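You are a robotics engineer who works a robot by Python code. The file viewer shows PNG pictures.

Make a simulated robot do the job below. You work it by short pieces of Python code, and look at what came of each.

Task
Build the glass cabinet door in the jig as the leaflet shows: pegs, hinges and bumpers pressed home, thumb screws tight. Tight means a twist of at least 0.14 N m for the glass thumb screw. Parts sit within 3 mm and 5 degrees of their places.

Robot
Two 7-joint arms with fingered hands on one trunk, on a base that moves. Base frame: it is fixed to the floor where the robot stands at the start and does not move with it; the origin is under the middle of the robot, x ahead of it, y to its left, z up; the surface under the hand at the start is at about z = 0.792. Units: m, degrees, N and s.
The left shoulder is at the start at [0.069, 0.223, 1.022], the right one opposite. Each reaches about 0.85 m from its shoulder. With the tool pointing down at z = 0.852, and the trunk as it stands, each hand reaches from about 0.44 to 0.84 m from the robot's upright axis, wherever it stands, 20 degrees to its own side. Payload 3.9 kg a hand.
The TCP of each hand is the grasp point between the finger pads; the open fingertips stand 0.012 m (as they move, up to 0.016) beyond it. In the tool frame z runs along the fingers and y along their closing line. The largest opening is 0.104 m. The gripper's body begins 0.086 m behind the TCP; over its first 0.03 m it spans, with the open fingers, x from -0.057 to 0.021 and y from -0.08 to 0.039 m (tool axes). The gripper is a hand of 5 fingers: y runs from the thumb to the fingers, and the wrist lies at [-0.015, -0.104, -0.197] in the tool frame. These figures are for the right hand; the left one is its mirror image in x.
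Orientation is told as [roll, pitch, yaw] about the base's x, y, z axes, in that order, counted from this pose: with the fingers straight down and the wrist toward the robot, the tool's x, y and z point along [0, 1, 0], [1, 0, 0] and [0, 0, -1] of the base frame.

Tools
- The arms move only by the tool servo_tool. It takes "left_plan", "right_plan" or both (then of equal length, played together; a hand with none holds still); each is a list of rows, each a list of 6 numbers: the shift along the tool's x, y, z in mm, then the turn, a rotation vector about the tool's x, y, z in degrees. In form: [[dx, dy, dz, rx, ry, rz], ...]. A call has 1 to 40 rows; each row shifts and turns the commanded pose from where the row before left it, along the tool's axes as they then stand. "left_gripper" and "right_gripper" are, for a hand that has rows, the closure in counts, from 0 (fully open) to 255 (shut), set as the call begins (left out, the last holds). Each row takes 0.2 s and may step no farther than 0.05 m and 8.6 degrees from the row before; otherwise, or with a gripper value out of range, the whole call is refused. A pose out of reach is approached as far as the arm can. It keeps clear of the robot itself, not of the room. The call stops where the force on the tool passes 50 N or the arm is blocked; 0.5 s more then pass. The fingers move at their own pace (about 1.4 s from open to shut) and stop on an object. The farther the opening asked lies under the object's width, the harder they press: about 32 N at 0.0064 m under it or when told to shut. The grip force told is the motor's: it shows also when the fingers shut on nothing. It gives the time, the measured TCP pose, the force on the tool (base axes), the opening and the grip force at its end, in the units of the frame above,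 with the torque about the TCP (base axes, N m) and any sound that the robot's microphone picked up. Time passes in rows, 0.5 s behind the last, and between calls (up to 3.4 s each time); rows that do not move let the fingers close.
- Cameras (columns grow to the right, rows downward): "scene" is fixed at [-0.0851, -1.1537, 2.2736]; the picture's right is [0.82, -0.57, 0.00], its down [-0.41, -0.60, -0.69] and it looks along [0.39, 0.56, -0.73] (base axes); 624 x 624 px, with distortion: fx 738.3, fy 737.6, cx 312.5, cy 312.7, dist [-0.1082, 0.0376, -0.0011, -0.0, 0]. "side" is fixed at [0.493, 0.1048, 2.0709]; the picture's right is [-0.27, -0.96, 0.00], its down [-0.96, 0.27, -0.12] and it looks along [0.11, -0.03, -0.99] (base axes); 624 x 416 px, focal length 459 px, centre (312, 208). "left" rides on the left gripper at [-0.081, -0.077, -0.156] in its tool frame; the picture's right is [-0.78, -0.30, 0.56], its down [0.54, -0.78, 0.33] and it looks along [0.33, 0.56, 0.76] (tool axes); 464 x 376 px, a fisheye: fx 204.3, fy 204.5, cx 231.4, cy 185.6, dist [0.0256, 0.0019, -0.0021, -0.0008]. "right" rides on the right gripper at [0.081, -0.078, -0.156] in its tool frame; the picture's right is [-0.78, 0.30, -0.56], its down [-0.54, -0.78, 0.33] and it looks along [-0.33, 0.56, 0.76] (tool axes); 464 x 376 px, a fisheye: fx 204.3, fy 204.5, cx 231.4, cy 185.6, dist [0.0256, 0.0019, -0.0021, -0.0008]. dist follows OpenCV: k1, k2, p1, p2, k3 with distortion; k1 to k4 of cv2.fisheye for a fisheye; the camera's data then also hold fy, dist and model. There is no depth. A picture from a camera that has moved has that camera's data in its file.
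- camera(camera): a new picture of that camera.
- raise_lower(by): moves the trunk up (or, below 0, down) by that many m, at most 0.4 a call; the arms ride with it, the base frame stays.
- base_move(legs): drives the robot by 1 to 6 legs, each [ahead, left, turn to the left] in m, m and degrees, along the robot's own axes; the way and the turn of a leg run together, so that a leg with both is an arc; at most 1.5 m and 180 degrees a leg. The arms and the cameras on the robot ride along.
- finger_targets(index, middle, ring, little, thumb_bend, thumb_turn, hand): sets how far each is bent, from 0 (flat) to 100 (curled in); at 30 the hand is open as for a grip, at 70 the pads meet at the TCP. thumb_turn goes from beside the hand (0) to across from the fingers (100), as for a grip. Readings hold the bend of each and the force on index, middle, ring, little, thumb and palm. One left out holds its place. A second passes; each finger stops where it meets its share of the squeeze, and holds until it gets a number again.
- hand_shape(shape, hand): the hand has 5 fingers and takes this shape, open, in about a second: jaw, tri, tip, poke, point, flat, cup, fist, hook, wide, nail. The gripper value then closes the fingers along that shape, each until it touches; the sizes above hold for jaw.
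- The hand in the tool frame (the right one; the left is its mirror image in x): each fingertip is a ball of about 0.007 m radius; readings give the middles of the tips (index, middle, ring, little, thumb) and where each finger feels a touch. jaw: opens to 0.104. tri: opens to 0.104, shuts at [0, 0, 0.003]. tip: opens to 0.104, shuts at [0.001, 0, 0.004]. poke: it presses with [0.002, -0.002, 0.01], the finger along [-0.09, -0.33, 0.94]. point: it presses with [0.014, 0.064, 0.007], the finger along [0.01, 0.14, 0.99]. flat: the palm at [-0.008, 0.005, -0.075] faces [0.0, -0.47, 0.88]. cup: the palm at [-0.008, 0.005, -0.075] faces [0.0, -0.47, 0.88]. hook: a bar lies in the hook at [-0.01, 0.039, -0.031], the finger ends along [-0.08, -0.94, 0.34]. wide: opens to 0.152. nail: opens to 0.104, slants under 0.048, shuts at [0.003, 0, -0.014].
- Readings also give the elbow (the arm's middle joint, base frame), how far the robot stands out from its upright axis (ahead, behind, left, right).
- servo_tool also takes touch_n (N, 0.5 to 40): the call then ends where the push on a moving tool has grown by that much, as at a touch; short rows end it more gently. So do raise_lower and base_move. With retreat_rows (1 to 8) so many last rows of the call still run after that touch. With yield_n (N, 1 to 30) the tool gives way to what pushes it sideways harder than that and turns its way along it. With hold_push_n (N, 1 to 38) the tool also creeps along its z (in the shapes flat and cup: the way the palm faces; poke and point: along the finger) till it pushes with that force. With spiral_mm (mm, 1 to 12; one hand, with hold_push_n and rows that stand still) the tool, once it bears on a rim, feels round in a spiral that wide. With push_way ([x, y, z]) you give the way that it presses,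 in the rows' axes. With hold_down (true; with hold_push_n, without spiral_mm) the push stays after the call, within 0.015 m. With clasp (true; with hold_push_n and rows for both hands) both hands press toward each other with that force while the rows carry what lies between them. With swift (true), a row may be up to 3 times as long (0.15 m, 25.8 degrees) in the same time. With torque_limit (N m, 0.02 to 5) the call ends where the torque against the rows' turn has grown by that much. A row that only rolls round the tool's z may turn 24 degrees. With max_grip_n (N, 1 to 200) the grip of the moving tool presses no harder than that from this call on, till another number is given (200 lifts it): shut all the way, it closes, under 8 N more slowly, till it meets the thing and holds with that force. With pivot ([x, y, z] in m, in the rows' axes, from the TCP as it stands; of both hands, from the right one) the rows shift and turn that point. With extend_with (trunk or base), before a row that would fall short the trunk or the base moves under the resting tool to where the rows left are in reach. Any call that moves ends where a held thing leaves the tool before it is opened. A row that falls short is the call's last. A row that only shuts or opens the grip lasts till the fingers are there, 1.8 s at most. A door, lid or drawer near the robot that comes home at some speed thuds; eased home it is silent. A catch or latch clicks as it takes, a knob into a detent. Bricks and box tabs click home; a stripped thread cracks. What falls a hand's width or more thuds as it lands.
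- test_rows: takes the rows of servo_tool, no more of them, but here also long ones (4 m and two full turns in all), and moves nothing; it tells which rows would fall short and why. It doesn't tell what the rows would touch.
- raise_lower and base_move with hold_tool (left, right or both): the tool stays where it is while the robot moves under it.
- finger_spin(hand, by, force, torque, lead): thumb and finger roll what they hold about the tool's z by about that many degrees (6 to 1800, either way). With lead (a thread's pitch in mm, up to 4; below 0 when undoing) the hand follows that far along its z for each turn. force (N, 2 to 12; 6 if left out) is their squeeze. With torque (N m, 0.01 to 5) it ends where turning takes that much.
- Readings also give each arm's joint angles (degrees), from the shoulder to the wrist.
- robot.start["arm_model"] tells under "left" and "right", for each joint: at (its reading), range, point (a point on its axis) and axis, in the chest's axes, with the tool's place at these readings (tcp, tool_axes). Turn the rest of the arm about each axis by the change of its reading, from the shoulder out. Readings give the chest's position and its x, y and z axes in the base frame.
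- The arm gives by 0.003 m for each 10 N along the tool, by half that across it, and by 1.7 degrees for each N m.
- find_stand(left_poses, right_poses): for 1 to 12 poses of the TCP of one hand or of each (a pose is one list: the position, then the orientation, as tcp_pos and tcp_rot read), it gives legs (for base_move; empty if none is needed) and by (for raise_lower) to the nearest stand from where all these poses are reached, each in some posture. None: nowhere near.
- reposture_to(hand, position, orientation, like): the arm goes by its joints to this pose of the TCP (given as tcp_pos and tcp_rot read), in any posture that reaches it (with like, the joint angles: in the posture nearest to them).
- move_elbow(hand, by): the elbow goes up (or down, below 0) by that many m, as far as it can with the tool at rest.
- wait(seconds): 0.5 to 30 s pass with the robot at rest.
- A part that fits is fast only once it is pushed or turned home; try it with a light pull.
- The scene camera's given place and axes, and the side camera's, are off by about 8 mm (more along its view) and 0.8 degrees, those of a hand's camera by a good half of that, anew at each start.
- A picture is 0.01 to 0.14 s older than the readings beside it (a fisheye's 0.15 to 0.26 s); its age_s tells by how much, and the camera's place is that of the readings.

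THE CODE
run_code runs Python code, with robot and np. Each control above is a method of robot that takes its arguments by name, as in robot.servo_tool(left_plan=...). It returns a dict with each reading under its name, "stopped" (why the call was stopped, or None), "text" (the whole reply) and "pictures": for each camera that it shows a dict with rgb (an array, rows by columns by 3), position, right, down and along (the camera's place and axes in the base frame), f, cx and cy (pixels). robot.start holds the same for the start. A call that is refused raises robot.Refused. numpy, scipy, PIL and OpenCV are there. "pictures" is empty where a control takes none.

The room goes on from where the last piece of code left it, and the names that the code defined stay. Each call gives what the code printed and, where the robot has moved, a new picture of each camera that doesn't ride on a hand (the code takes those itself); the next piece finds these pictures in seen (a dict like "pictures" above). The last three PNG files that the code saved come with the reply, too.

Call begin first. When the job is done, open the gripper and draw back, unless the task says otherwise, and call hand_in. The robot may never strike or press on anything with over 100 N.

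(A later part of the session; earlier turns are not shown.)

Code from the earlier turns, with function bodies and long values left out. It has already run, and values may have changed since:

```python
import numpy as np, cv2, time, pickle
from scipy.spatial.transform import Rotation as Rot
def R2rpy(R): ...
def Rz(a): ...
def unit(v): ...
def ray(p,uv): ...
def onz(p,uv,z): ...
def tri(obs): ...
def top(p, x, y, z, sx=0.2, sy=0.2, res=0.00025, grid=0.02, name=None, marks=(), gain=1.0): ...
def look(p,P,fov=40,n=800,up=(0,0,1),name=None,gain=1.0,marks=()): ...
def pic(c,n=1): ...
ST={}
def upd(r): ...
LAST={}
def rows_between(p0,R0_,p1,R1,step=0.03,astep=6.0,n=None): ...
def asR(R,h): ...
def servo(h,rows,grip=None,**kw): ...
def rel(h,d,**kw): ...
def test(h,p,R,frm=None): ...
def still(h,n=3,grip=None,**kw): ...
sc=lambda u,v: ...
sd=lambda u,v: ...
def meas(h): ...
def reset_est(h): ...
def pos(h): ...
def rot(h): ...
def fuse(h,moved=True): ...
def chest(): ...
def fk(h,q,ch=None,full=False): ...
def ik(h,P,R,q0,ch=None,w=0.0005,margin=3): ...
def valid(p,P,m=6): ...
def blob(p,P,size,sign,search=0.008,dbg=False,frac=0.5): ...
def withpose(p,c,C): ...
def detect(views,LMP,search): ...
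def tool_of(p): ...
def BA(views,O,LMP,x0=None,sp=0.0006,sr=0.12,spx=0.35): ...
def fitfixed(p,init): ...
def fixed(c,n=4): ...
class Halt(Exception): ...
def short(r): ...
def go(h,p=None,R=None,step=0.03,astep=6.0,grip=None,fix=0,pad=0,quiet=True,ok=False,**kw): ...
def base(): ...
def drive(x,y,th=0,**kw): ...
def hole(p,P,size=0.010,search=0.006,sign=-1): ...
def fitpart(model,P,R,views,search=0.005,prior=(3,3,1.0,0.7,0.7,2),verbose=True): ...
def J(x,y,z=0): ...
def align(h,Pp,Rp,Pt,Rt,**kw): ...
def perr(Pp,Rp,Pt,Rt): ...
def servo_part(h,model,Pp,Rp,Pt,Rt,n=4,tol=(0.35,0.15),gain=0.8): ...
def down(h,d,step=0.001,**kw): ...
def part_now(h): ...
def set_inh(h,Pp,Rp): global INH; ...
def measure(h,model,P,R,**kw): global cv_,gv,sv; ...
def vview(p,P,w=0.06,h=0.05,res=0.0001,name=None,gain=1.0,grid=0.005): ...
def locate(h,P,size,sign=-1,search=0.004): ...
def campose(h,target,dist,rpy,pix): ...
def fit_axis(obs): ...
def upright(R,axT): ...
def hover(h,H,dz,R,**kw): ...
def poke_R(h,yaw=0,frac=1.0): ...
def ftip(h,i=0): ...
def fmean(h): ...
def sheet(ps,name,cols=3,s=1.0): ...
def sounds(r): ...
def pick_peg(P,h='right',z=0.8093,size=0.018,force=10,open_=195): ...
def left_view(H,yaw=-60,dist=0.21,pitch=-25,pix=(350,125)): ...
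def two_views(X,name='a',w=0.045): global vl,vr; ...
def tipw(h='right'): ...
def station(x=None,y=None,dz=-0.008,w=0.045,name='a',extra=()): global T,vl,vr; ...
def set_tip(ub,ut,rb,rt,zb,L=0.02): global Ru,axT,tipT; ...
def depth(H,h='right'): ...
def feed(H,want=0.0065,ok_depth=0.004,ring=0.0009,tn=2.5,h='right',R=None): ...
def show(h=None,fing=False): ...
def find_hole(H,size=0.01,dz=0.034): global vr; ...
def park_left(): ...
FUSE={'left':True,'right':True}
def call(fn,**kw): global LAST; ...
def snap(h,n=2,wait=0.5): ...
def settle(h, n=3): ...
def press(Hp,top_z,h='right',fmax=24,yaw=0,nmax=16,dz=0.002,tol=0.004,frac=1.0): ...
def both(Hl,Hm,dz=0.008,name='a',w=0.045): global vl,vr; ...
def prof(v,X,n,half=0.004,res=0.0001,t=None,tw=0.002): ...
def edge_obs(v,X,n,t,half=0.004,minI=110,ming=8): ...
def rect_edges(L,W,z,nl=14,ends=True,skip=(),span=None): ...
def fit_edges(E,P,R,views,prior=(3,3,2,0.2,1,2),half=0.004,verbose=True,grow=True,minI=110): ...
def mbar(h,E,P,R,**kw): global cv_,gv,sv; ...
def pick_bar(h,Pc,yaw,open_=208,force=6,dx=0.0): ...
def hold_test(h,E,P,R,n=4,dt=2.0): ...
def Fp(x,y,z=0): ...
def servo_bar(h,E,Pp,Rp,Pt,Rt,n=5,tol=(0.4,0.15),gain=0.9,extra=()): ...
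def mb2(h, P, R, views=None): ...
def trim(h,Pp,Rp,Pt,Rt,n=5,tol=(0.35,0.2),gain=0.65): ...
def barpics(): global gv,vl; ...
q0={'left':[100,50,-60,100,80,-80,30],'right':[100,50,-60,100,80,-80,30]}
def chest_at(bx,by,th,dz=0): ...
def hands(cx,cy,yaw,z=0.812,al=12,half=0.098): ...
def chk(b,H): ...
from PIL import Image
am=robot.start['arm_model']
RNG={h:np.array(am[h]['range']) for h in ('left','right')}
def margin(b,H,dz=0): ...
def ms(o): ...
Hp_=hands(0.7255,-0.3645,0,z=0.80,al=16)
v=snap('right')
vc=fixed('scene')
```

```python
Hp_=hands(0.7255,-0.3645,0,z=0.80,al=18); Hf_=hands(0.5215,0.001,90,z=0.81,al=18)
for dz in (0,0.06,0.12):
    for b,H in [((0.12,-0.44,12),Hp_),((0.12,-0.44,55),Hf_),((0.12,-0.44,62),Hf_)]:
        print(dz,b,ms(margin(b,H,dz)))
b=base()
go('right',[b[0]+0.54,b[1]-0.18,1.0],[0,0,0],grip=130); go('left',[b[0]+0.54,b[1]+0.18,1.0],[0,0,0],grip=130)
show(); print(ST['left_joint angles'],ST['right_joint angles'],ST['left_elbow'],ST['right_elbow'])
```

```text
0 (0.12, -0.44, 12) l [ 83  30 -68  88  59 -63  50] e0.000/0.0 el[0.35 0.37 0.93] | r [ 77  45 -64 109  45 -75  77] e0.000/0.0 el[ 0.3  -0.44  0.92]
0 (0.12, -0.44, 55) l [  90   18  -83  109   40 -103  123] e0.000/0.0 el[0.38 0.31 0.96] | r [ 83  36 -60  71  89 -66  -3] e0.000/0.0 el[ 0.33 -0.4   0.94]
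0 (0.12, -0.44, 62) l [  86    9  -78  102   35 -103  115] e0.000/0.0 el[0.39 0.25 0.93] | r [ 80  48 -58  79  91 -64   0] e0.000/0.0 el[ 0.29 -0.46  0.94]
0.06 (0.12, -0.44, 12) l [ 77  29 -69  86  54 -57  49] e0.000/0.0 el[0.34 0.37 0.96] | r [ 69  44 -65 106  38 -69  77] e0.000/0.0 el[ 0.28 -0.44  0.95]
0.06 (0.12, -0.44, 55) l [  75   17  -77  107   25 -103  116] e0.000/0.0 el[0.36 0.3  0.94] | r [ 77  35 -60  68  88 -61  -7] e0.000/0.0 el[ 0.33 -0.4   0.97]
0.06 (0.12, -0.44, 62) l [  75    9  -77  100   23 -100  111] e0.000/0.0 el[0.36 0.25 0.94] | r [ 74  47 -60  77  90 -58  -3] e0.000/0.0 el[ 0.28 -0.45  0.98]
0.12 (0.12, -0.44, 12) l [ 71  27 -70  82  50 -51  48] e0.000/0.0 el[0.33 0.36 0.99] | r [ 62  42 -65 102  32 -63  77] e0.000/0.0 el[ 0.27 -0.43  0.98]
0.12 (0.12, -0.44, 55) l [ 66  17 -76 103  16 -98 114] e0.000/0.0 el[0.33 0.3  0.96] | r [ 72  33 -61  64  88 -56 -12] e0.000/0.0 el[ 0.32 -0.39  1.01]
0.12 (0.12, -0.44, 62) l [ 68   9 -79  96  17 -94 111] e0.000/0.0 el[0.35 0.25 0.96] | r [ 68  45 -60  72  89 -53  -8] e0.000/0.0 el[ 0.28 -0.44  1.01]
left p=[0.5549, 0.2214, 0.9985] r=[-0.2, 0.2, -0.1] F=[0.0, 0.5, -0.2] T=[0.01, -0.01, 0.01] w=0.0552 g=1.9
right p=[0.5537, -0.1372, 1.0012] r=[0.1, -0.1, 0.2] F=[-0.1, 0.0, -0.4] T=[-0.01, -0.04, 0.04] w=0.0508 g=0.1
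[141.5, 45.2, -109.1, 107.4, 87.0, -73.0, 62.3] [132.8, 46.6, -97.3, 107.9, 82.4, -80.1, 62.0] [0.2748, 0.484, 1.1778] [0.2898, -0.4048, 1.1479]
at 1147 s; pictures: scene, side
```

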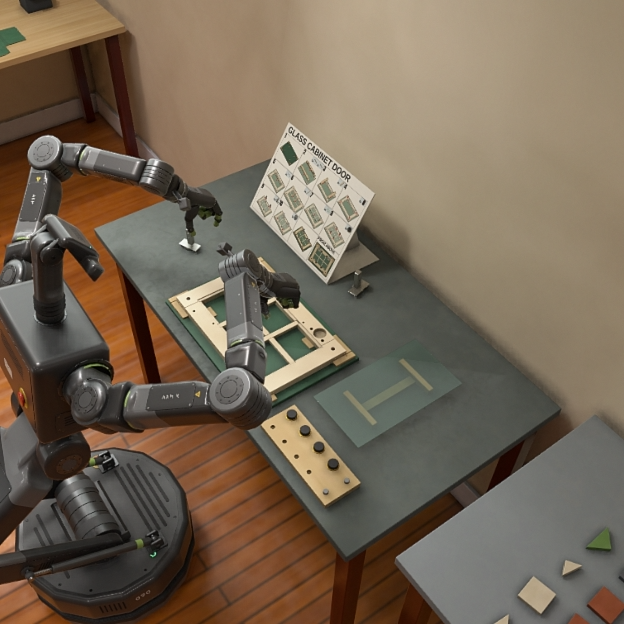

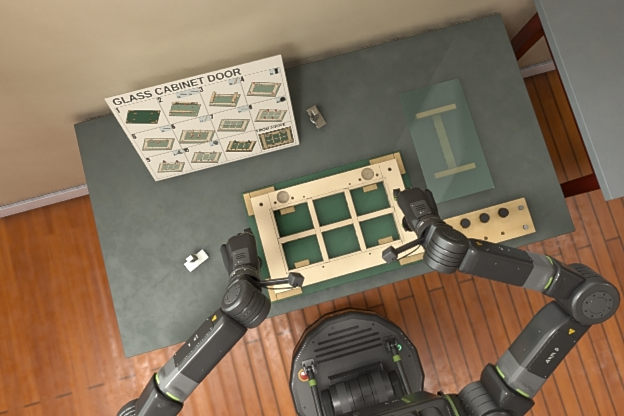

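```python
r=call('raise_lower',by=0.10); print(ST['chest position'],ST['chest axes'],r['stopped']); show()
drive(0.10,-0.44,0)
r=call('base_move',legs=[[0,0,12.0-float(base()[2])]]); print(base(),r['stopped']); show(); print(ST['chest position'],ST['left_elbow'],ST['right_elbow'])
```

```text
[0.0086, 0.0408, 1.1414] [[0.9975, 0.0009, -0.0708], [-0.0009, 1.0, 0.0], [0.0708, 0.0001, 0.9975]] None
left p=[0.5554, 0.2214, 1.1011] r=[-0.1, 0.1, -0.1] F=[0.1, -0.3, -0.2] T=[0.0, 0.02, 0.05] w=0.0506 g=0.0
right p=[0.5565, -0.1363, 1.1007] r=[0.0, -0.3, 0.2] F=[0.4, 0.3, 0.7] T=[-0.04, -0.01, 0.03] w=0.0508 g=0.2
base [ 0.0978 -0.4376 -0.4   ] [0.0891, -0.4347, 1.1387] None
[ 0.1004 -0.4348 12.1   ] None
left p=[0.5858, -0.1465, 1.1009] r=[-0.1, 0.1, 11.9] F=[0.1, -0.2, -0.7] T=[0.0, 0.0, -0.03] w=0.0506 g=0.1
right p=[0.6607, -0.4974, 1.1] r=[0.0, -0.3, 12.2] F=[0.2, 0.3, 0.2] T=[0.0, -0.01, 0.0] w=0.0508 g=0.1
[0.0889, -0.4372, 1.1393] [0.2881, 0.041, 1.1708] [0.4717, -0.7825, 1.1513]
at 1153 s; pictures: scene, side
```

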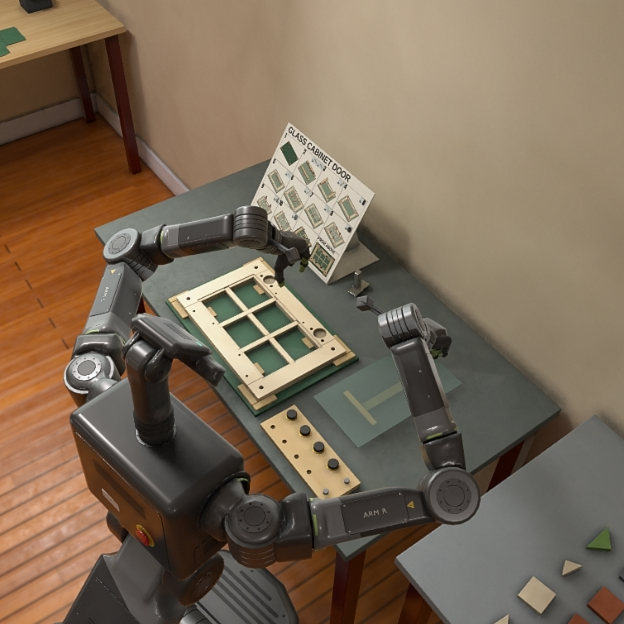

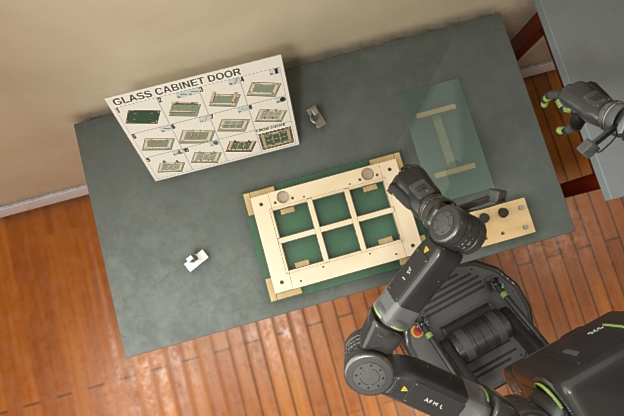

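```python
HS=('left','right')
def rows_from(poses):
    rows=[]
    for (p0,R0),(p1,R1) in zip(poses[:-1],poses[1:]):
        rows.append([*map(float,R0.T@(p1-p0)*1000),*map(float,np.degrees(Rot.from_matrix(R0.T@R1).as_rotvec()))])
    return rows
def go2(H,step=0.02,astep=4,pad=0,ok=False,**kw):
    n=1
    for h in HS:
        n=max(n,int(np.ceil(np.linalg.norm(H[h][0]-pos(h))/step)),int(np.ceil(np.degrees(Rot.from_matrix(rot(h).T@H[h][1]).magnitude())/astep)))
    P={h:rows_between(pos(h),rot(h),H[h][0],H[h][1],n=n)+[[0]*6]*pad for h in HS}
    r=call('servo_tool',left_plan=P['left'],right_plan=P['right'],**kw)
    if r['stopped'] or short(r):
        show()
        if not ok: raise Halt('go2')
    return r
def rigid_rows(d,dyaw,n,piv=None):
    piv=(pos('left')+pos('right'))/2 if piv is None else np.array(piv)
    out={}
    for h in HS:
        ps=[(piv+np.array(d)*t+Rz(dyaw*t)@(pos(h)-piv),Rz(dyaw*t)@rot(h)) for t in np.linspace(0,1,n+1)]
        out[h+'_plan']=rows_from(ps)
    return out
def jj():
    for h in HS: print(h,ST[h+'_joint angles'],'el',ST[h+'_elbow'])
    print('chest',ST['chest position'],'base',base())
go2(hands(0.7255,-0.3645,0,z=0.98,al=18,half=0.125)); jj()
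go2(hands(0.7255,-0.3645,0,z=0.88,al=18,half=0.115)); jj()
vl=snap('left',3); vr=snap('right',3,0)
sheet([top(v,0.7255,-0.3645,0.804,0.42,0.28,res=0.0004,gain=1.6) for v in (vl,vr)],'a',2,1.0)
```

```text
left [84.8, 23.9, -67.7, 69.5, 69.1, -63.9, 37.0] el [0.3516, -0.0335, 1.0952]
right [77.3, 43.2, -60.8, 95.6, 54.9, -75.2, 64.4] el [0.4534, -0.8031, 1.0741]
chest [0.0895, -0.4368, 1.1386] base [ 0.1004 -0.4348 12.    ]
left [76.1, 22.8, -70.8, 68.3, 64.1, -54.5, 37.3] el [0.345, -0.0415, 1.0485]
right [66.6, 41.5, -63.5, 93.7, 45.1, -65.7, 68.0] el [0.4426, -0.7944, 1.0256]
chest [0.0895, -0.4369, 1.1384] base [ 0.1004 -0.4348 12.1   ]
at 1160 s; pictures: scene, side, a.png
```

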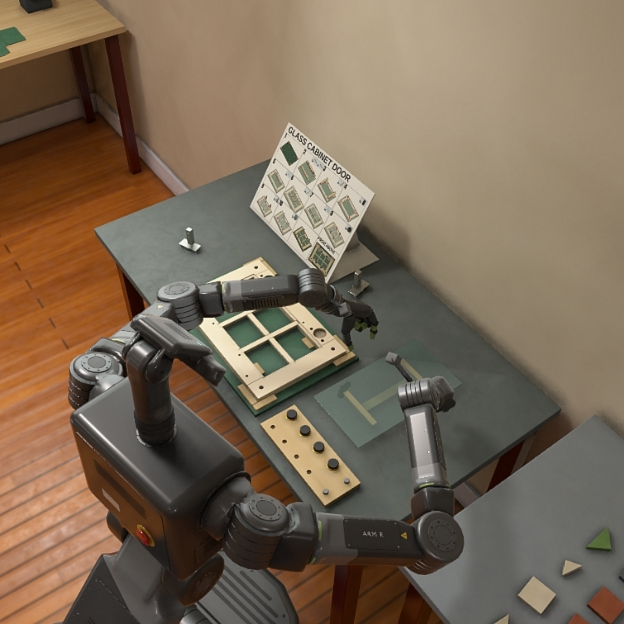

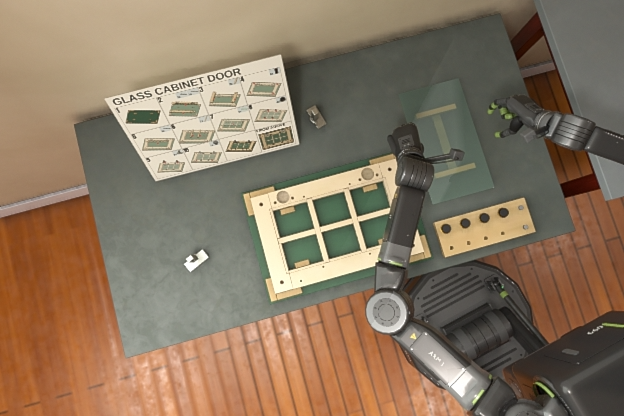

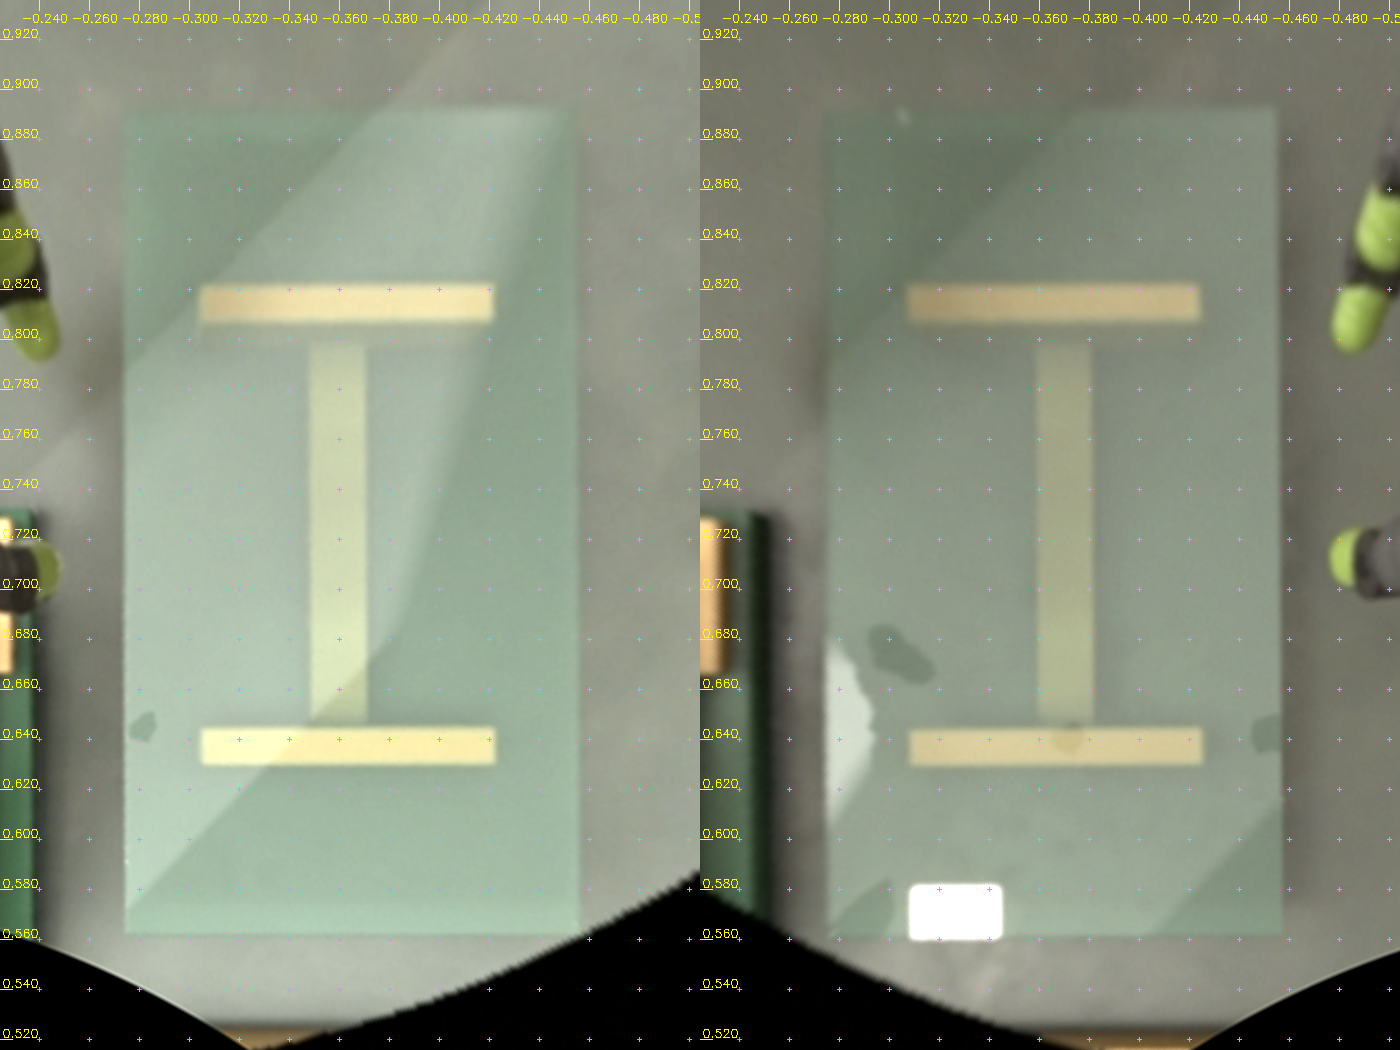

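```python
GC=np.array([0.7275,-0.365])
go2(hands(*GC,0,z=0.875,al=18,half=0.098)); jj()
P=rigid_rows([0.7063-GC[0],-0.4244-GC[1],0],45,18)
t=robot.test_rows(**P); print(t['text'][:600])
r=call('servo_tool',**P); show(); jj()
print('gap',np.linalg.norm(meas('left')[0]-meas('right')[0]))
if not short(r):
    t0=ST['time']; r=call('base_move',legs=[[0,0,22.5]]); print(ST['time']-t0); show(); jj()
    r=call('base_move',legs=[[0,0,22.5]]); show(); jj()
    print('gap',np.linalg.norm(meas('left')[0]-meas('right')[0]),(meas('left')[0]+meas('right')[0])/2)
```

```text
left [75.4, 20.6, -71.0, 67.0, 62.9, -53.7, 38.7] el [0.3501, -0.0508, 1.0431]
right [67.4, 39.1, -65.0, 91.8, 44.7, -65.5, 69.2] el [0.4473, -0.7834, 1.028]
chest [0.0897, -0.4368, 1.1391] base [ 0.1004 -0.4348 12.    ]
every row is in reach
left fingertips at the last pose, as now bent (base frame): [[0.662, -0.332, 0.871], [0.619, -0.34, 0.916], [0.604, -0.33, 0.919], [0.594, -0.321, 0.922], [0.615, -0.379, 0.871]]
right fingertips at the last pose, as now bent (base frame): [[0.797, -0.47, 0.871], [0.788, -0.513, 0.917], [0.799, -0.527, 0.92], [0.807, -0.537, 0.923], [0.751, -0.516, 0.872]]
left p=[0.6379, -0.3545, 0.8745] r=[-18.4, -0.1, 44.8] F=[-0.1, -0.2, 0.3] T=[-0.01, -0.03, -0.01] w=0.0506 g=0.1
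right p=[0.7747, -0.4944, 0.8756] r=[18.0, -0.1, 45.1] F=[0.6, 0.0, 0.0] T=[-0.02, -0.01, 0.03] w=0.0508 g=0.2
left [71.0, 10.3, -76.1, 92.7, 26.3, -96.1, 110.7] el [0.3659, -0.1071, 1.0161]
right [73.0, 31.0, -57.2, 51.9, 90.7, -64.7, -17.7] el [0.473, -0.7409, 1.0447]
chest [0.0911, -0.4375, 1.1379] base [ 0.1004 -0.4348 12.1   ]
gap 0.1956718170815614
1.6000000000001364
left p=[0.5673, -0.1541, 0.8744] r=[-18.3, -0.2, 67.2] F=[0.4, 0.8, -0.9] T=[-0.02, -0.02, -0.03] w=0.0506 g=0.1
right p=[0.7468, -0.2341, 0.8751] r=[18.1, 0.0, 67.4] F=[0.0, -0.5, -0.5] T=[0.01, -0.02, 0.03] w=0.0508 g=0.1
left [71.0, 10.3, -76.0, 92.7, 26.4, -96.1, 110.7] el [0.2213, -0.0311, 1.0135]
right [73.0, 31.0, -57.3, 52.0, 90.6, -64.6, -17.6] el [0.5615, -0.5734, 1.0449]
chest [0.0922, -0.4401, 1.1383] base [ 0.0984 -0.4346 34.1   ]
left p=[0.4225, 0.0049, 0.8753] r=[-18.3, -0.3, 89.9] F=[0.9, -0.1, -0.9] T=[0.0, -0.03, 0.01] w=0.0506 g=0.1
right p=[0.6182, 0.0041, 0.875] r=[18.0, -0.1, 90.1] F=[-0.6, 0.1, 0.3] T=[0.05, -0.03, -0.02] w=0.0508 g=0.1
left [71.1, 10.3, -76.0, 92.7, 26.4, -96.1, 110.7] el [0.0563, -0.0118, 1.0129]
right [73.0, 31.0, -57.3, 52.0, 90.6, -64.6, -17.6] el [0.5761, -0.3825, 1.0438]
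chest [0.0945, -0.4422, 1.1387] base [ 0.0979 -0.4352 57.4   ]
gap 0.19570186509075482 [0.5203 0.0045 0.8751]
at 1168 s; pictures: scene, side
```

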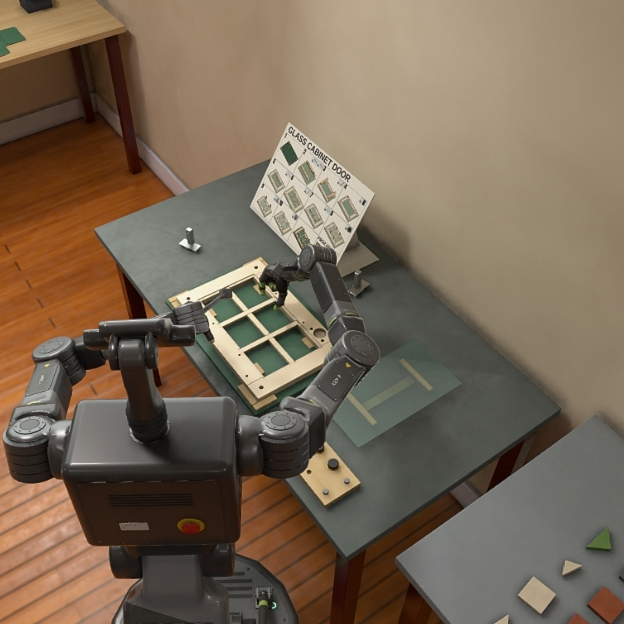

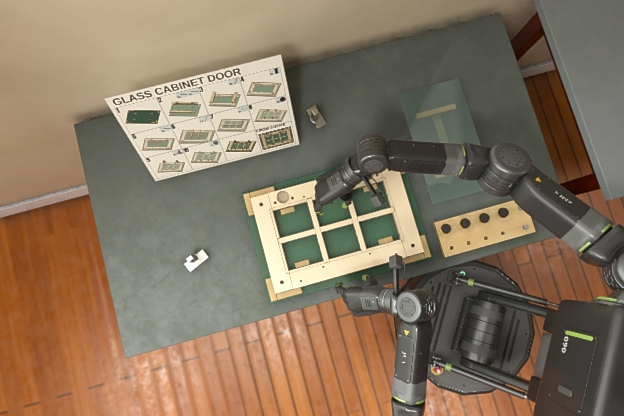

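```python
print(robot.test_rows(**rigid_rows([0,0,-0.075],0,4))['text'][:100])
print(robot.test_rows(**rigid_rows([0.06,0,-0.05],0,4))['text'][:100])
vl=snap('left',3); vr=snap('right',3,0)
sheet([top(v,0.56,0.0,0.812,0.34,0.46,res=0.0005,gain=1.0) for v in (vl,vr)],'a',1,1.0)
t0=ST['time']; r=call('base_move',legs=[[0,0,12.0-float(base()[2])]],touch_n=15); print(ST['time']-t0,r['stopped']); jj()
```

```text
every row is in reach
left fingertips at the last pose, as now bent (base frame): [[0.422, 0.038, 0.
right hand would fall short: row 4 (row 4: the arm is stretched; short by 0.005 m and 0.0 degrees; t
6.7999999999999545 None
left [71.1, 10.3, -76.0, 92.7, 26.4, -96.1, 110.7] el [0.3673, -0.1099, 1.0136]
right [72.9, 31.0, -57.2, 52.0, 90.6, -64.6, -17.6] el [0.4711, -0.7417, 1.0438]
chest [0.0894, -0.4382, 1.1389] base [ 0.0979 -0.4323 11.9   ]
at 1175 s; pictures: scene, side, a.png
```

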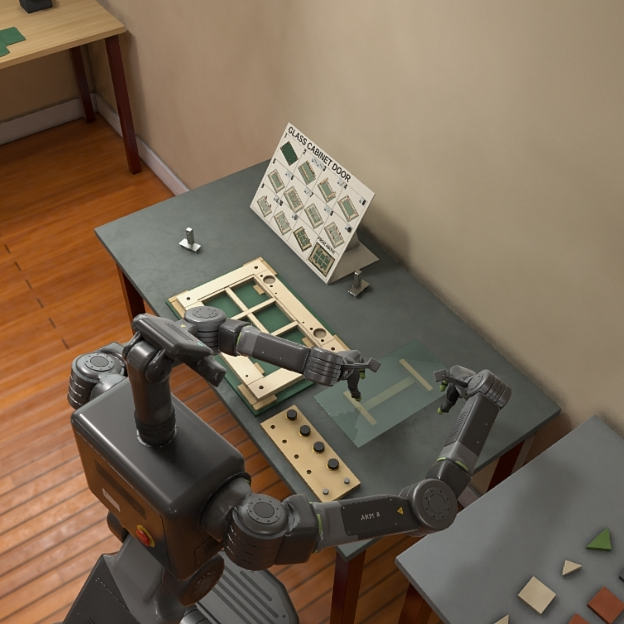

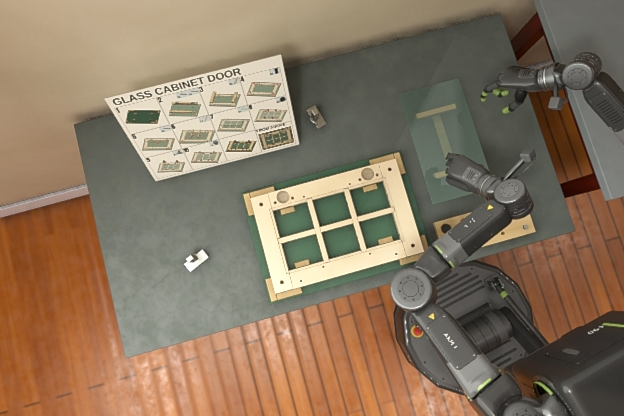

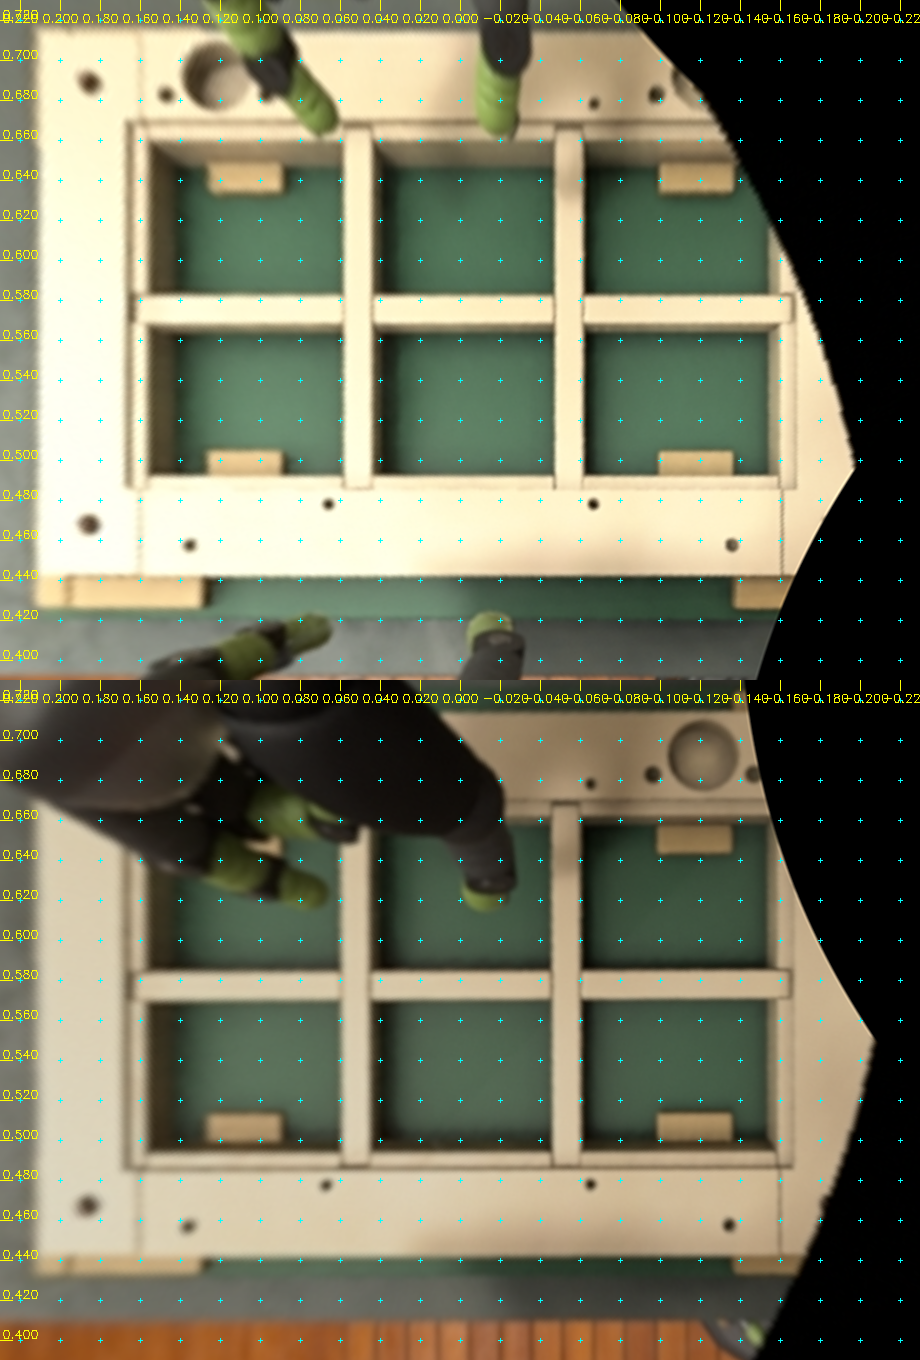

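```python
r=call('servo_tool',**rigid_rows([*(GC-((pos('left')+pos('right'))/2)[:2]),0],-R2rpy(rot('right'))[2],14),left_gripper=160,right_gripper=160)
go2(hands(*GC,0,z=0.84,al=18,half=0.107),step=0.012)
go2(hands(*GC,0,z=0.815,al=18,half=0.107),step=0.006,touch_n=3)
go2(hands(*GC,0,z=0.7995,al=18,half=0.107),step=0.003,touch_n=3)
show(fing=True); jj()
vl=snap('left',3); vr=snap('right',3,0)
sheet([vview(vl,pos('right')+[0,0,0.012],0.1,0.07,res=0.00015,gain=1.6),vview(vr,pos('left')+[0,0,0.012],0.1,0.07,res=0.00015,gain=1.8),
       look(vl,pos('left')+[0,0,0.01],35,667,gain=1.6)[100:566],look(vr,pos('right')+[0,0,0.01],35,667,gain=1.8)[100:566]],'a',2,1.0)
```

```text
left p=[0.7276, -0.2591, 0.8002] r=[-17.7, 0.0, 0.3] F=[-0.3, 0.4, 0.0] T=[0.03, 0.03, 0.02] w=0.0408 g=0.0
   ff=[0.0, 0.0, 0.0, 0.0, 0.0, 0.0] tips=[[-0.0001, 0.0276, 0.0044], [0.009, -0.004, -0.0467], [0.0248, -0.0072, -0.055], [0.0375, -0.0073, -0.0615], [-0.0005, -0.0273, 0.0029]] touch=None
right p=[0.7285, -0.4713, 0.799] r=[17.9, -0.2, 0.0] F=[-0.2, -0.6, -0.8] T=[-0.01, 0.0, 0.03] w=0.0392 g=0.0
   ff=[0.1, 0.1, 0.0, 0.1, 0.0, 0.0] tips=[[0.0003, 0.0256, 0.0036], [-0.0087, -0.004, -0.0476], [-0.0252, -0.0064, -0.0547], [-0.0356, -0.0082, -0.0613], [-0.0005, -0.0288, 0.0033]] touch=None
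left [70.2, 19.6, -74.1, 61.9, 61.1, -45.6, 36.7] el [0.3452, -0.057, 1.016]
right [60.3, 38.4, -66.7, 87.0, 38.9, -56.4, 69.1] el [0.4334, -0.7852, 0.9947]
chest [0.0898, -0.4369, 1.1385] base [ 0.0979 -0.4323 11.9   ]
Traceback (most recent call last):
  File "code122", line 9, in <module>
    look(vl,pos('left')+[0,0,0.01],35,667,gain=1.6)[100:566],look(vr,pos('right')+[0,0,0.01],35,667,gain=1.8)[100:566]],'a',2,1.0)
    ~~~~~~~~~~~~~~~~~~~~~~~~~~~~~~~~~~~~~~~~~~~~~~~^^^^^^^^^
KeyError: slice(100, 566, None)
at 1184 s; pictures: scene, side
```

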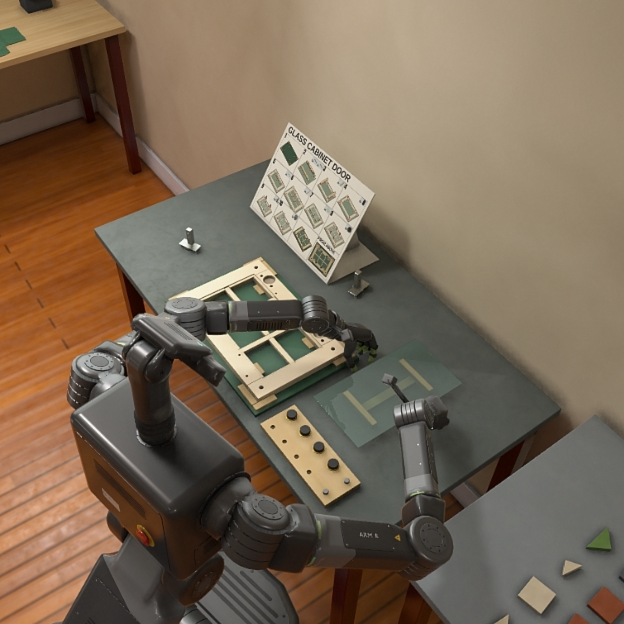

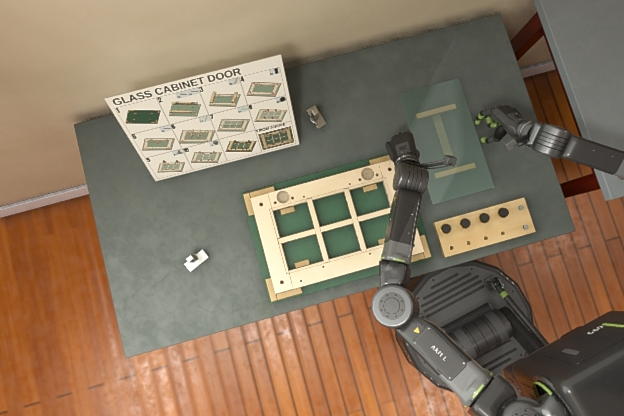

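```python
def lk(v,P,fov=35,n=500,gain=1.5):
    q=look(v,P,fov,n,gain=gain); return q['rgb'] if 'rgb' in q else q
print(look(vl,pos('left'),35,100).keys())
def four(name='a'):
    global vl,vr
    vl=snap('left',3); vr=snap('right',3,0)
    sheet([lk(vl,pos('right')+[0,0,0.01],26),lk(vr,pos('left')+[0,0,0.01],26),lk(vl,pos('left')+[0,0,0.01],30),lk(vr,pos('right')+[0,0,0.01],30)],name,2,1.2)
sheet([lk(vl,pos('right')+[0,0,0.01],26),lk(vr,pos('left')+[0,0,0.01],26),lk(vl,pos('left')+[0,0,0.01],30),lk(vr,pos('right')+[0,0,0.01],30)],'a',2,1.2)
```

```text
dict_keys(['position', 'right', 'down', 'along', 'f', 'cx', 'cy', 'rgb'])
at 1184 s; pictures: a.png
```

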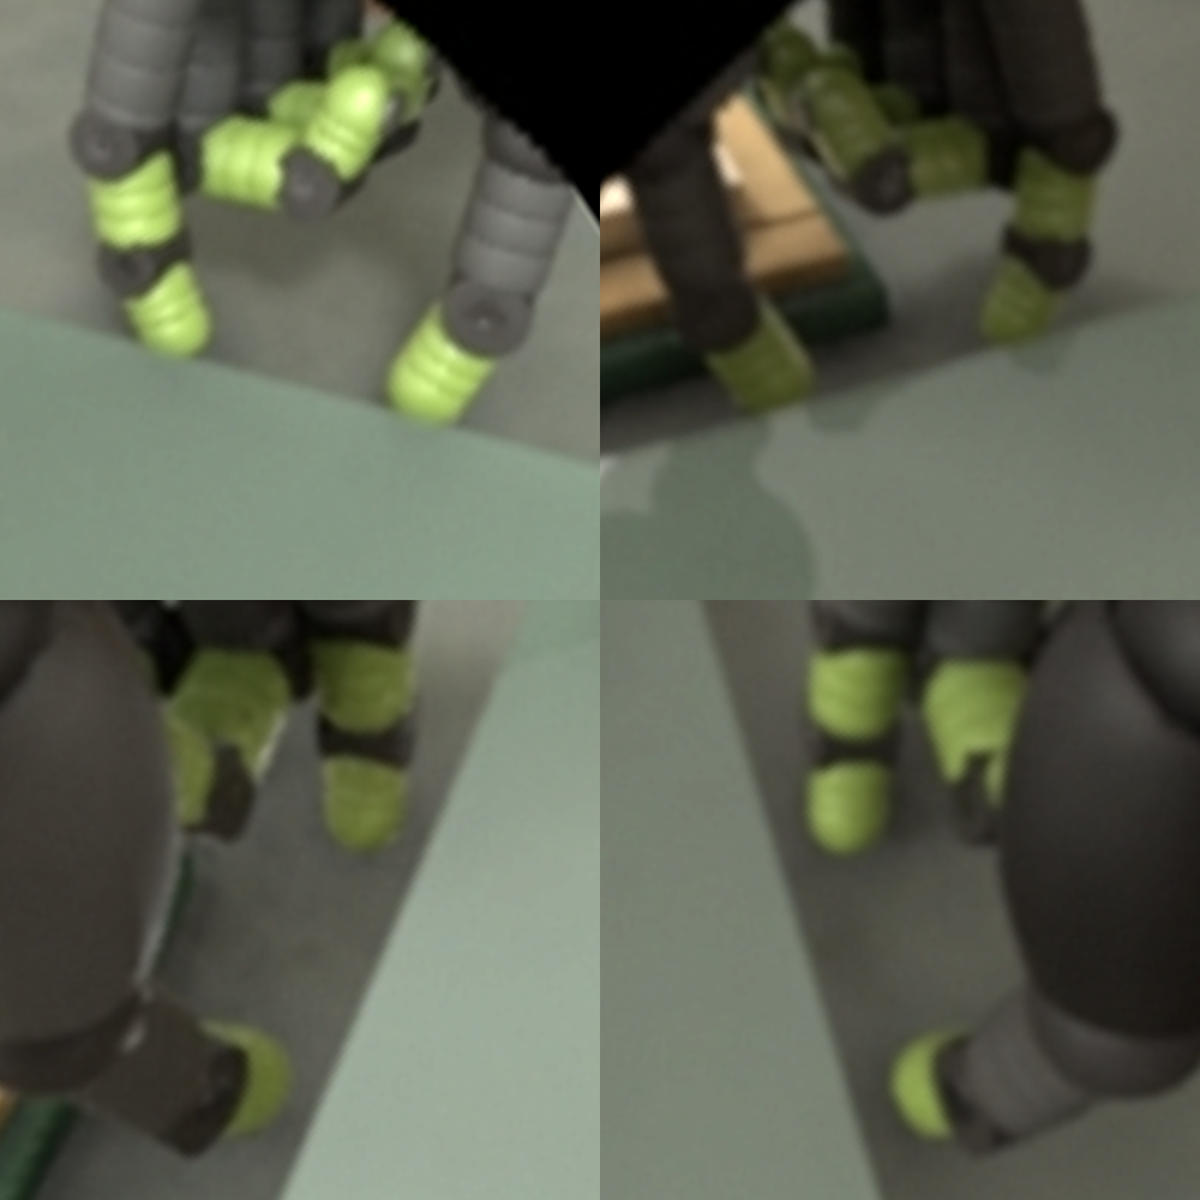

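```python
FUSE['left']=FUSE['right']=False
def squeeze(dl,dr=None,n=2,pad=3,**kw):
    dr=dl if dr is None else dr
    u=unit(pos('right')-pos('left'))
    P={}
    for h,d in (('left',u*dl),('right',-u*dr)):
        w=rot(h).T@d*1000/n; P[h+'_plan']=[[*map(float,w),0,0,0]]*n+[[0]*6]*pad
    return call('servo_tool',**P,**kw)
def st2():
    for h in HS:
        t=ST[h+'_fingertips']; print(' ',h[0],'p',meas(h)[0],'F',fmean(h),'T',ST[h+'_torque'],'ff',[ST[h+'_finger forces'][i] for i in (0,4)],'tips',t[0],t[4],'touch',[x for x in (LAST.get(h+'_touch') or []) if x])
    if LAST.get('stopped'): print('  STOP',LAST['stopped'][:150])
    for k,v in sounds(LAST): print('  ',k,v)
squeeze(0.005,n=4,touch_n=2); st2()
for i in range(7):
    squeeze(0.001); print(i); st2()
    if min(abs(fmean(h)[1]) for h in HS)>3: break
```

```text
l p [ 0.7273 -0.2638  0.8008] F [0.17 0.2  0.26] T [0.02, 0.03, -0.04] ff [0.0, 0.0] tips [-0.0001, 0.0276, 0.0044] [-0.0005, -0.0273, 0.0029] touch []
  r p [ 0.7288 -0.4675  0.7983] F [-0.2  -0.23 -0.31] T [0.04, -0.01, -0.01] ff [0.1, 0.0] tips [0.0003, 0.0256, 0.0036] [-0.0005, -0.0288, 0.0033] touch []
0
  l p [ 0.7281 -0.2643  0.7996] F [-0.47  0.14 -0.08] T [0.02, -0.01, -0.04] ff [0.1, 0.1] tips [-0.0001, 0.0276, 0.0044] [-0.0005, -0.0273, 0.0029] touch []
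  r p [ 0.7279 -0.4661  0.8007] F [0.04 0.03 0.2 ] T [0.01, -0.01, 0.01] ff [0.0, 0.0] tips [0.0003, 0.0256, 0.0036] [-0.0005, -0.0288, 0.0033] touch []
1
  l p [ 0.7277 -0.2648  0.7992] F [0.31 0.5  0.02] T [-0.01, 0.0, 0.02] ff [0.1, 0.0] tips [-0.0001, 0.0276, 0.0044] [-0.0005, -0.0273, 0.0029] touch []
  r p [ 0.728 -0.464  0.799] F [ 0.06 -0.05  0.07] T [0.01, 0.02, 0.01] ff [0.1, 0.0] tips [0.0003, 0.0256, 0.0036] [-0.0005, -0.0288, 0.0033] touch []
2
  l p [ 0.7276 -0.2665  0.7991] F [0.13 0.7  0.19] T [-0.01, -0.02, 0.03] ff [0.2, 0.4] tips [-0.0006, 0.022, 0.0042] [0.0006, -0.0228, 0.0039] touch [[-0.0067, -0.0228, 0.0018]]
  r p [ 0.7274 -0.4638  0.7989] F [ 0.03 -0.25  0.05] T [0.03, -0.03, -0.02] ff [0.0, 0.0] tips [0.0003, 0.0256, 0.0036] [-0.0005, -0.0288, 0.0033] touch []
3
  l p [ 0.7279 -0.2667  0.7989] F [-0.08  1.53 -0.27] T [-0.02, 0.0, -0.02] ff [0.6, 0.8] tips [0.0001, 0.0246, 0.0034] [0.0013, -0.025, 0.0027] touch [[-0.0063, 0.0258, 0.0022], [-0.0063, -0.025, 0.0025]]
  r p [ 0.7275 -0.4633  0.7986] F [-0.06 -0.08  0.42] T [0.0, 0.02, 0.01] ff [0.0, 0.2] tips [0.0003, 0.0256, 0.0036] [-0.0005, -0.0288, 0.0033] touch []
4
  l p [ 0.7268 -0.2675  0.7989] F [-0.03  2.93 -0.03] T [-0.01, -0.01, -0.04] ff [1.4, 1.5] tips [0.0001, 0.0246, 0.0034] [0.0013, -0.025, 0.0027] touch [[-0.0057, 0.0274, 0.0015], [-0.0065, -0.026, 0.0011]]
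  r p [ 0.7275 -0.4624  0.8001] F [ 0.08 -1.88  0.05] T [0.0, -0.01, -0.01] ff [0.6, 0.7] tips [0.0003, 0.0256, 0.0036] [-0.001, -0.0285, 0.0034] touch [[0.0065, 0.0275, 0.0004], [0.0055, -0.0291, 0.0008]]
5
  l p [ 0.727  -0.2678  0.7988] F [0.31 3.67 0.03] T [0.02, 0.0, -0.02] ff [1.9, 1.7] tips [0.0001, 0.0246, 0.0034] [0.0009, -0.0249, 0.0014] touch [[-0.0055, 0.0269, 0.0015], [-0.0054, -0.026, 0.0007]]
  r p [ 0.7291 -0.4612  0.7981] F [-0.13 -3.68 -0.82] T [0.02, -0.02, -0.01] ff [1.4, 1.9] tips [0.0003, 0.0256, 0.0036] [-0.0009, -0.0266, 0.0022] touch [[0.0062, 0.0281, -0.0001], [0.0057, -0.0287, 0.0]]
at 1193 s; pictures: scene, side
```

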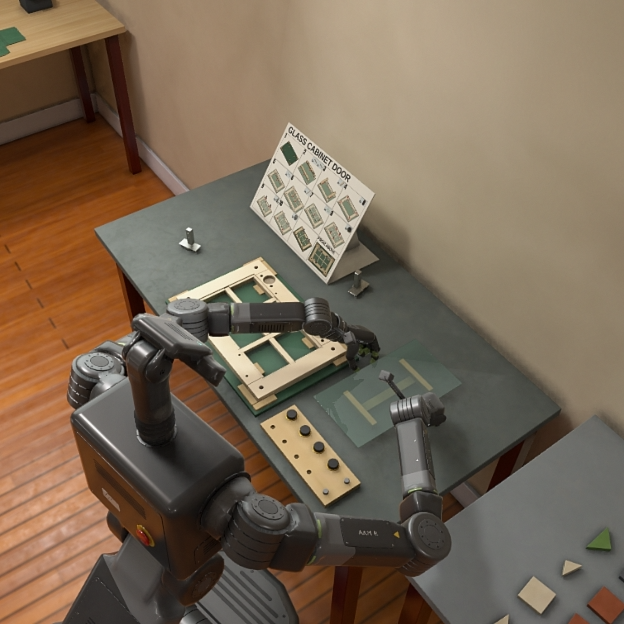

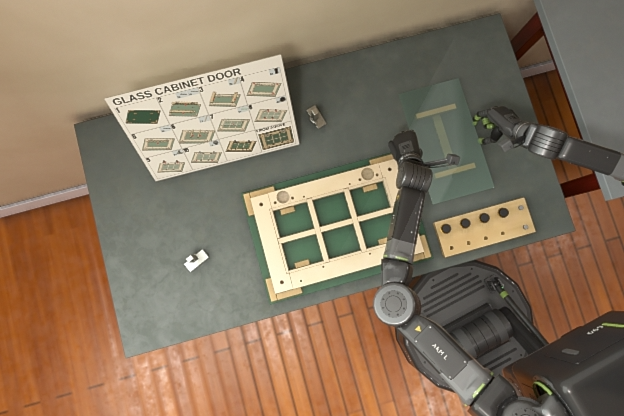

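```python
for i in range(6):
    squeeze(0.001); print(i); st2()
    if min(abs(fmean(h)[1]) for h in HS)>11: break
print(ST['left_bend'],ST['right_bend'],ST['left_grip_force'],ST['right_grip_force'])
four()
```

```text
0
  l p [ 0.7278 -0.2683  0.7988] F [-0.45  5.22  0.26] T [-0.03, -0.01, 0.06] ff [2.9, 2.1] tips [0.0001, 0.0246, 0.0034] [0.0009, -0.0249, 0.0014] touch [[-0.0053, 0.0268, -0.0007], [-0.0052, -0.026, 0.0]]
  r p [ 0.7292 -0.4612  0.7982] F [-0.32 -4.44  0.5 ] T [0.0, 0.02, 0.07] ff [1.6, 3.1] tips [0.0003, 0.0256, 0.0036] [-0.0004, -0.0267, 0.0035] touch [[0.0057, 0.0292, 0.0001], [0.0062, -0.029, 0.0003]]
1
  l p [ 0.7278 -0.2687  0.7986] F [-0.58  6.45  0.33] T [-0.02, -0.01, 0.04] ff [3.6, 2.4] tips [0.0001, 0.0246, 0.0034] [0.0028, -0.0247, 0.0017] touch [[-0.005, 0.0272, 0.0001], [-0.0053, -0.0272, 0.0]]
  r p [ 0.729  -0.461   0.7979] F [-0.67 -6.03 -0.34] T [0.0, -0.02, 0.02] ff [1.7, 4.1] tips [-0.0004, 0.0258, 0.003] [-0.0011, -0.027, 0.0022] touch [[0.0058, 0.0287, -0.0014], [0.0061, -0.0289, -0.0005]]
2
  l p [ 0.7278 -0.2698  0.7983] F [-0.3   6.48  0.61] T [0.01, -0.01, 0.03] ff [3.5, 2.5] tips [0.0001, 0.0246, 0.0034] [0.0028, -0.0247, 0.0017] touch [[-0.0048, 0.0271, 0.0003], [-0.0038, -0.0269, -0.0004]]
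  r p [ 0.7285 -0.4611  0.7972] F [ 0.25 -6.84 -0.12] T [0.01, 0.0, -0.11] ff [5.0, 1.9] tips [0.0002, 0.0249, 0.0041] [-0.0021, -0.0241, 0.0029] touch [[0.0046, 0.0271, -0.0011], [0.0053, -0.0255, -0.0009]]
3
  l p [ 0.7276 -0.2702  0.798 ] F [-0.03  7.46  0.77] T [-0.04, -0.01, 0.05] ff [4.4, 2.8] tips [0.0001, 0.0246, 0.0034] [0.0028, -0.0247, 0.0017] touch [[-0.0044, 0.027, -0.0006], [-0.0041, -0.0269, -0.0008]]
  r p [ 0.728  -0.4606  0.7972] F [ 0.38 -7.03 -0.04] T [-0.02, -0.02, -0.06] ff [4.4, 2.6] tips [-0.0004, 0.0247, 0.0041] [-0.0022, -0.0239, 0.0013] touch [[0.0046, 0.0282, -0.0008], [0.0041, -0.0269, -0.0007]]
4
  l p [ 0.7274 -0.2712  0.7987] F [-0.1   8.47 -0.41] T [-0.03, 0.01, 0.01] ff [5.2, 3.3] tips [0.0001, 0.0246, 0.0034] [0.0028, -0.0247, 0.0017] touch [[-0.0046, 0.027, -0.0004], [-0.0038, -0.0263, -0.0001]]
  r p [ 0.7295 -0.4595  0.798 ] F [-0.04 -8.11 -0.12] T [0.03, 0.01, -0.06] ff [5.1, 2.9] tips [-0.0004, 0.0247, 0.0041] [-0.0016, -0.0247, 0.0011] touch [[0.0039, 0.0281, -0.0005], [0.0041, -0.0252, -0.0006]]
5
  l p [ 0.7278 -0.2709  0.7979] F [0.78 9.54 0.16] T [-0.01, 0.03, 0.07] ff [5.9, 3.4] tips [0.0019, 0.0263, 0.0044] [0.0031, -0.0249, 0.0019] touch [[-0.0034, 0.0277, 0.0001], [-0.0038, -0.0254, -0.0006]]
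  r p [ 0.7297 -0.4591  0.7978] F [-0.14 -9.6   0.12] T [0.02, 0.01, -0.16] ff [6.5, 3.2] tips [-0.0004, 0.0247, 0.0041] [-0.0031, -0.0254, 0.0018] touch [[0.0034, 0.0276, -0.0006], [0.004, -0.0277, -0.0005]]
[55.0, 94.0, 96.0, 97.0, 55.0, 100.0] [55.0, 94.0, 96.0, 97.0, 55.0, 100.0] 0.5 0.1
at 1200 s; pictures: scene, side, a.png
```

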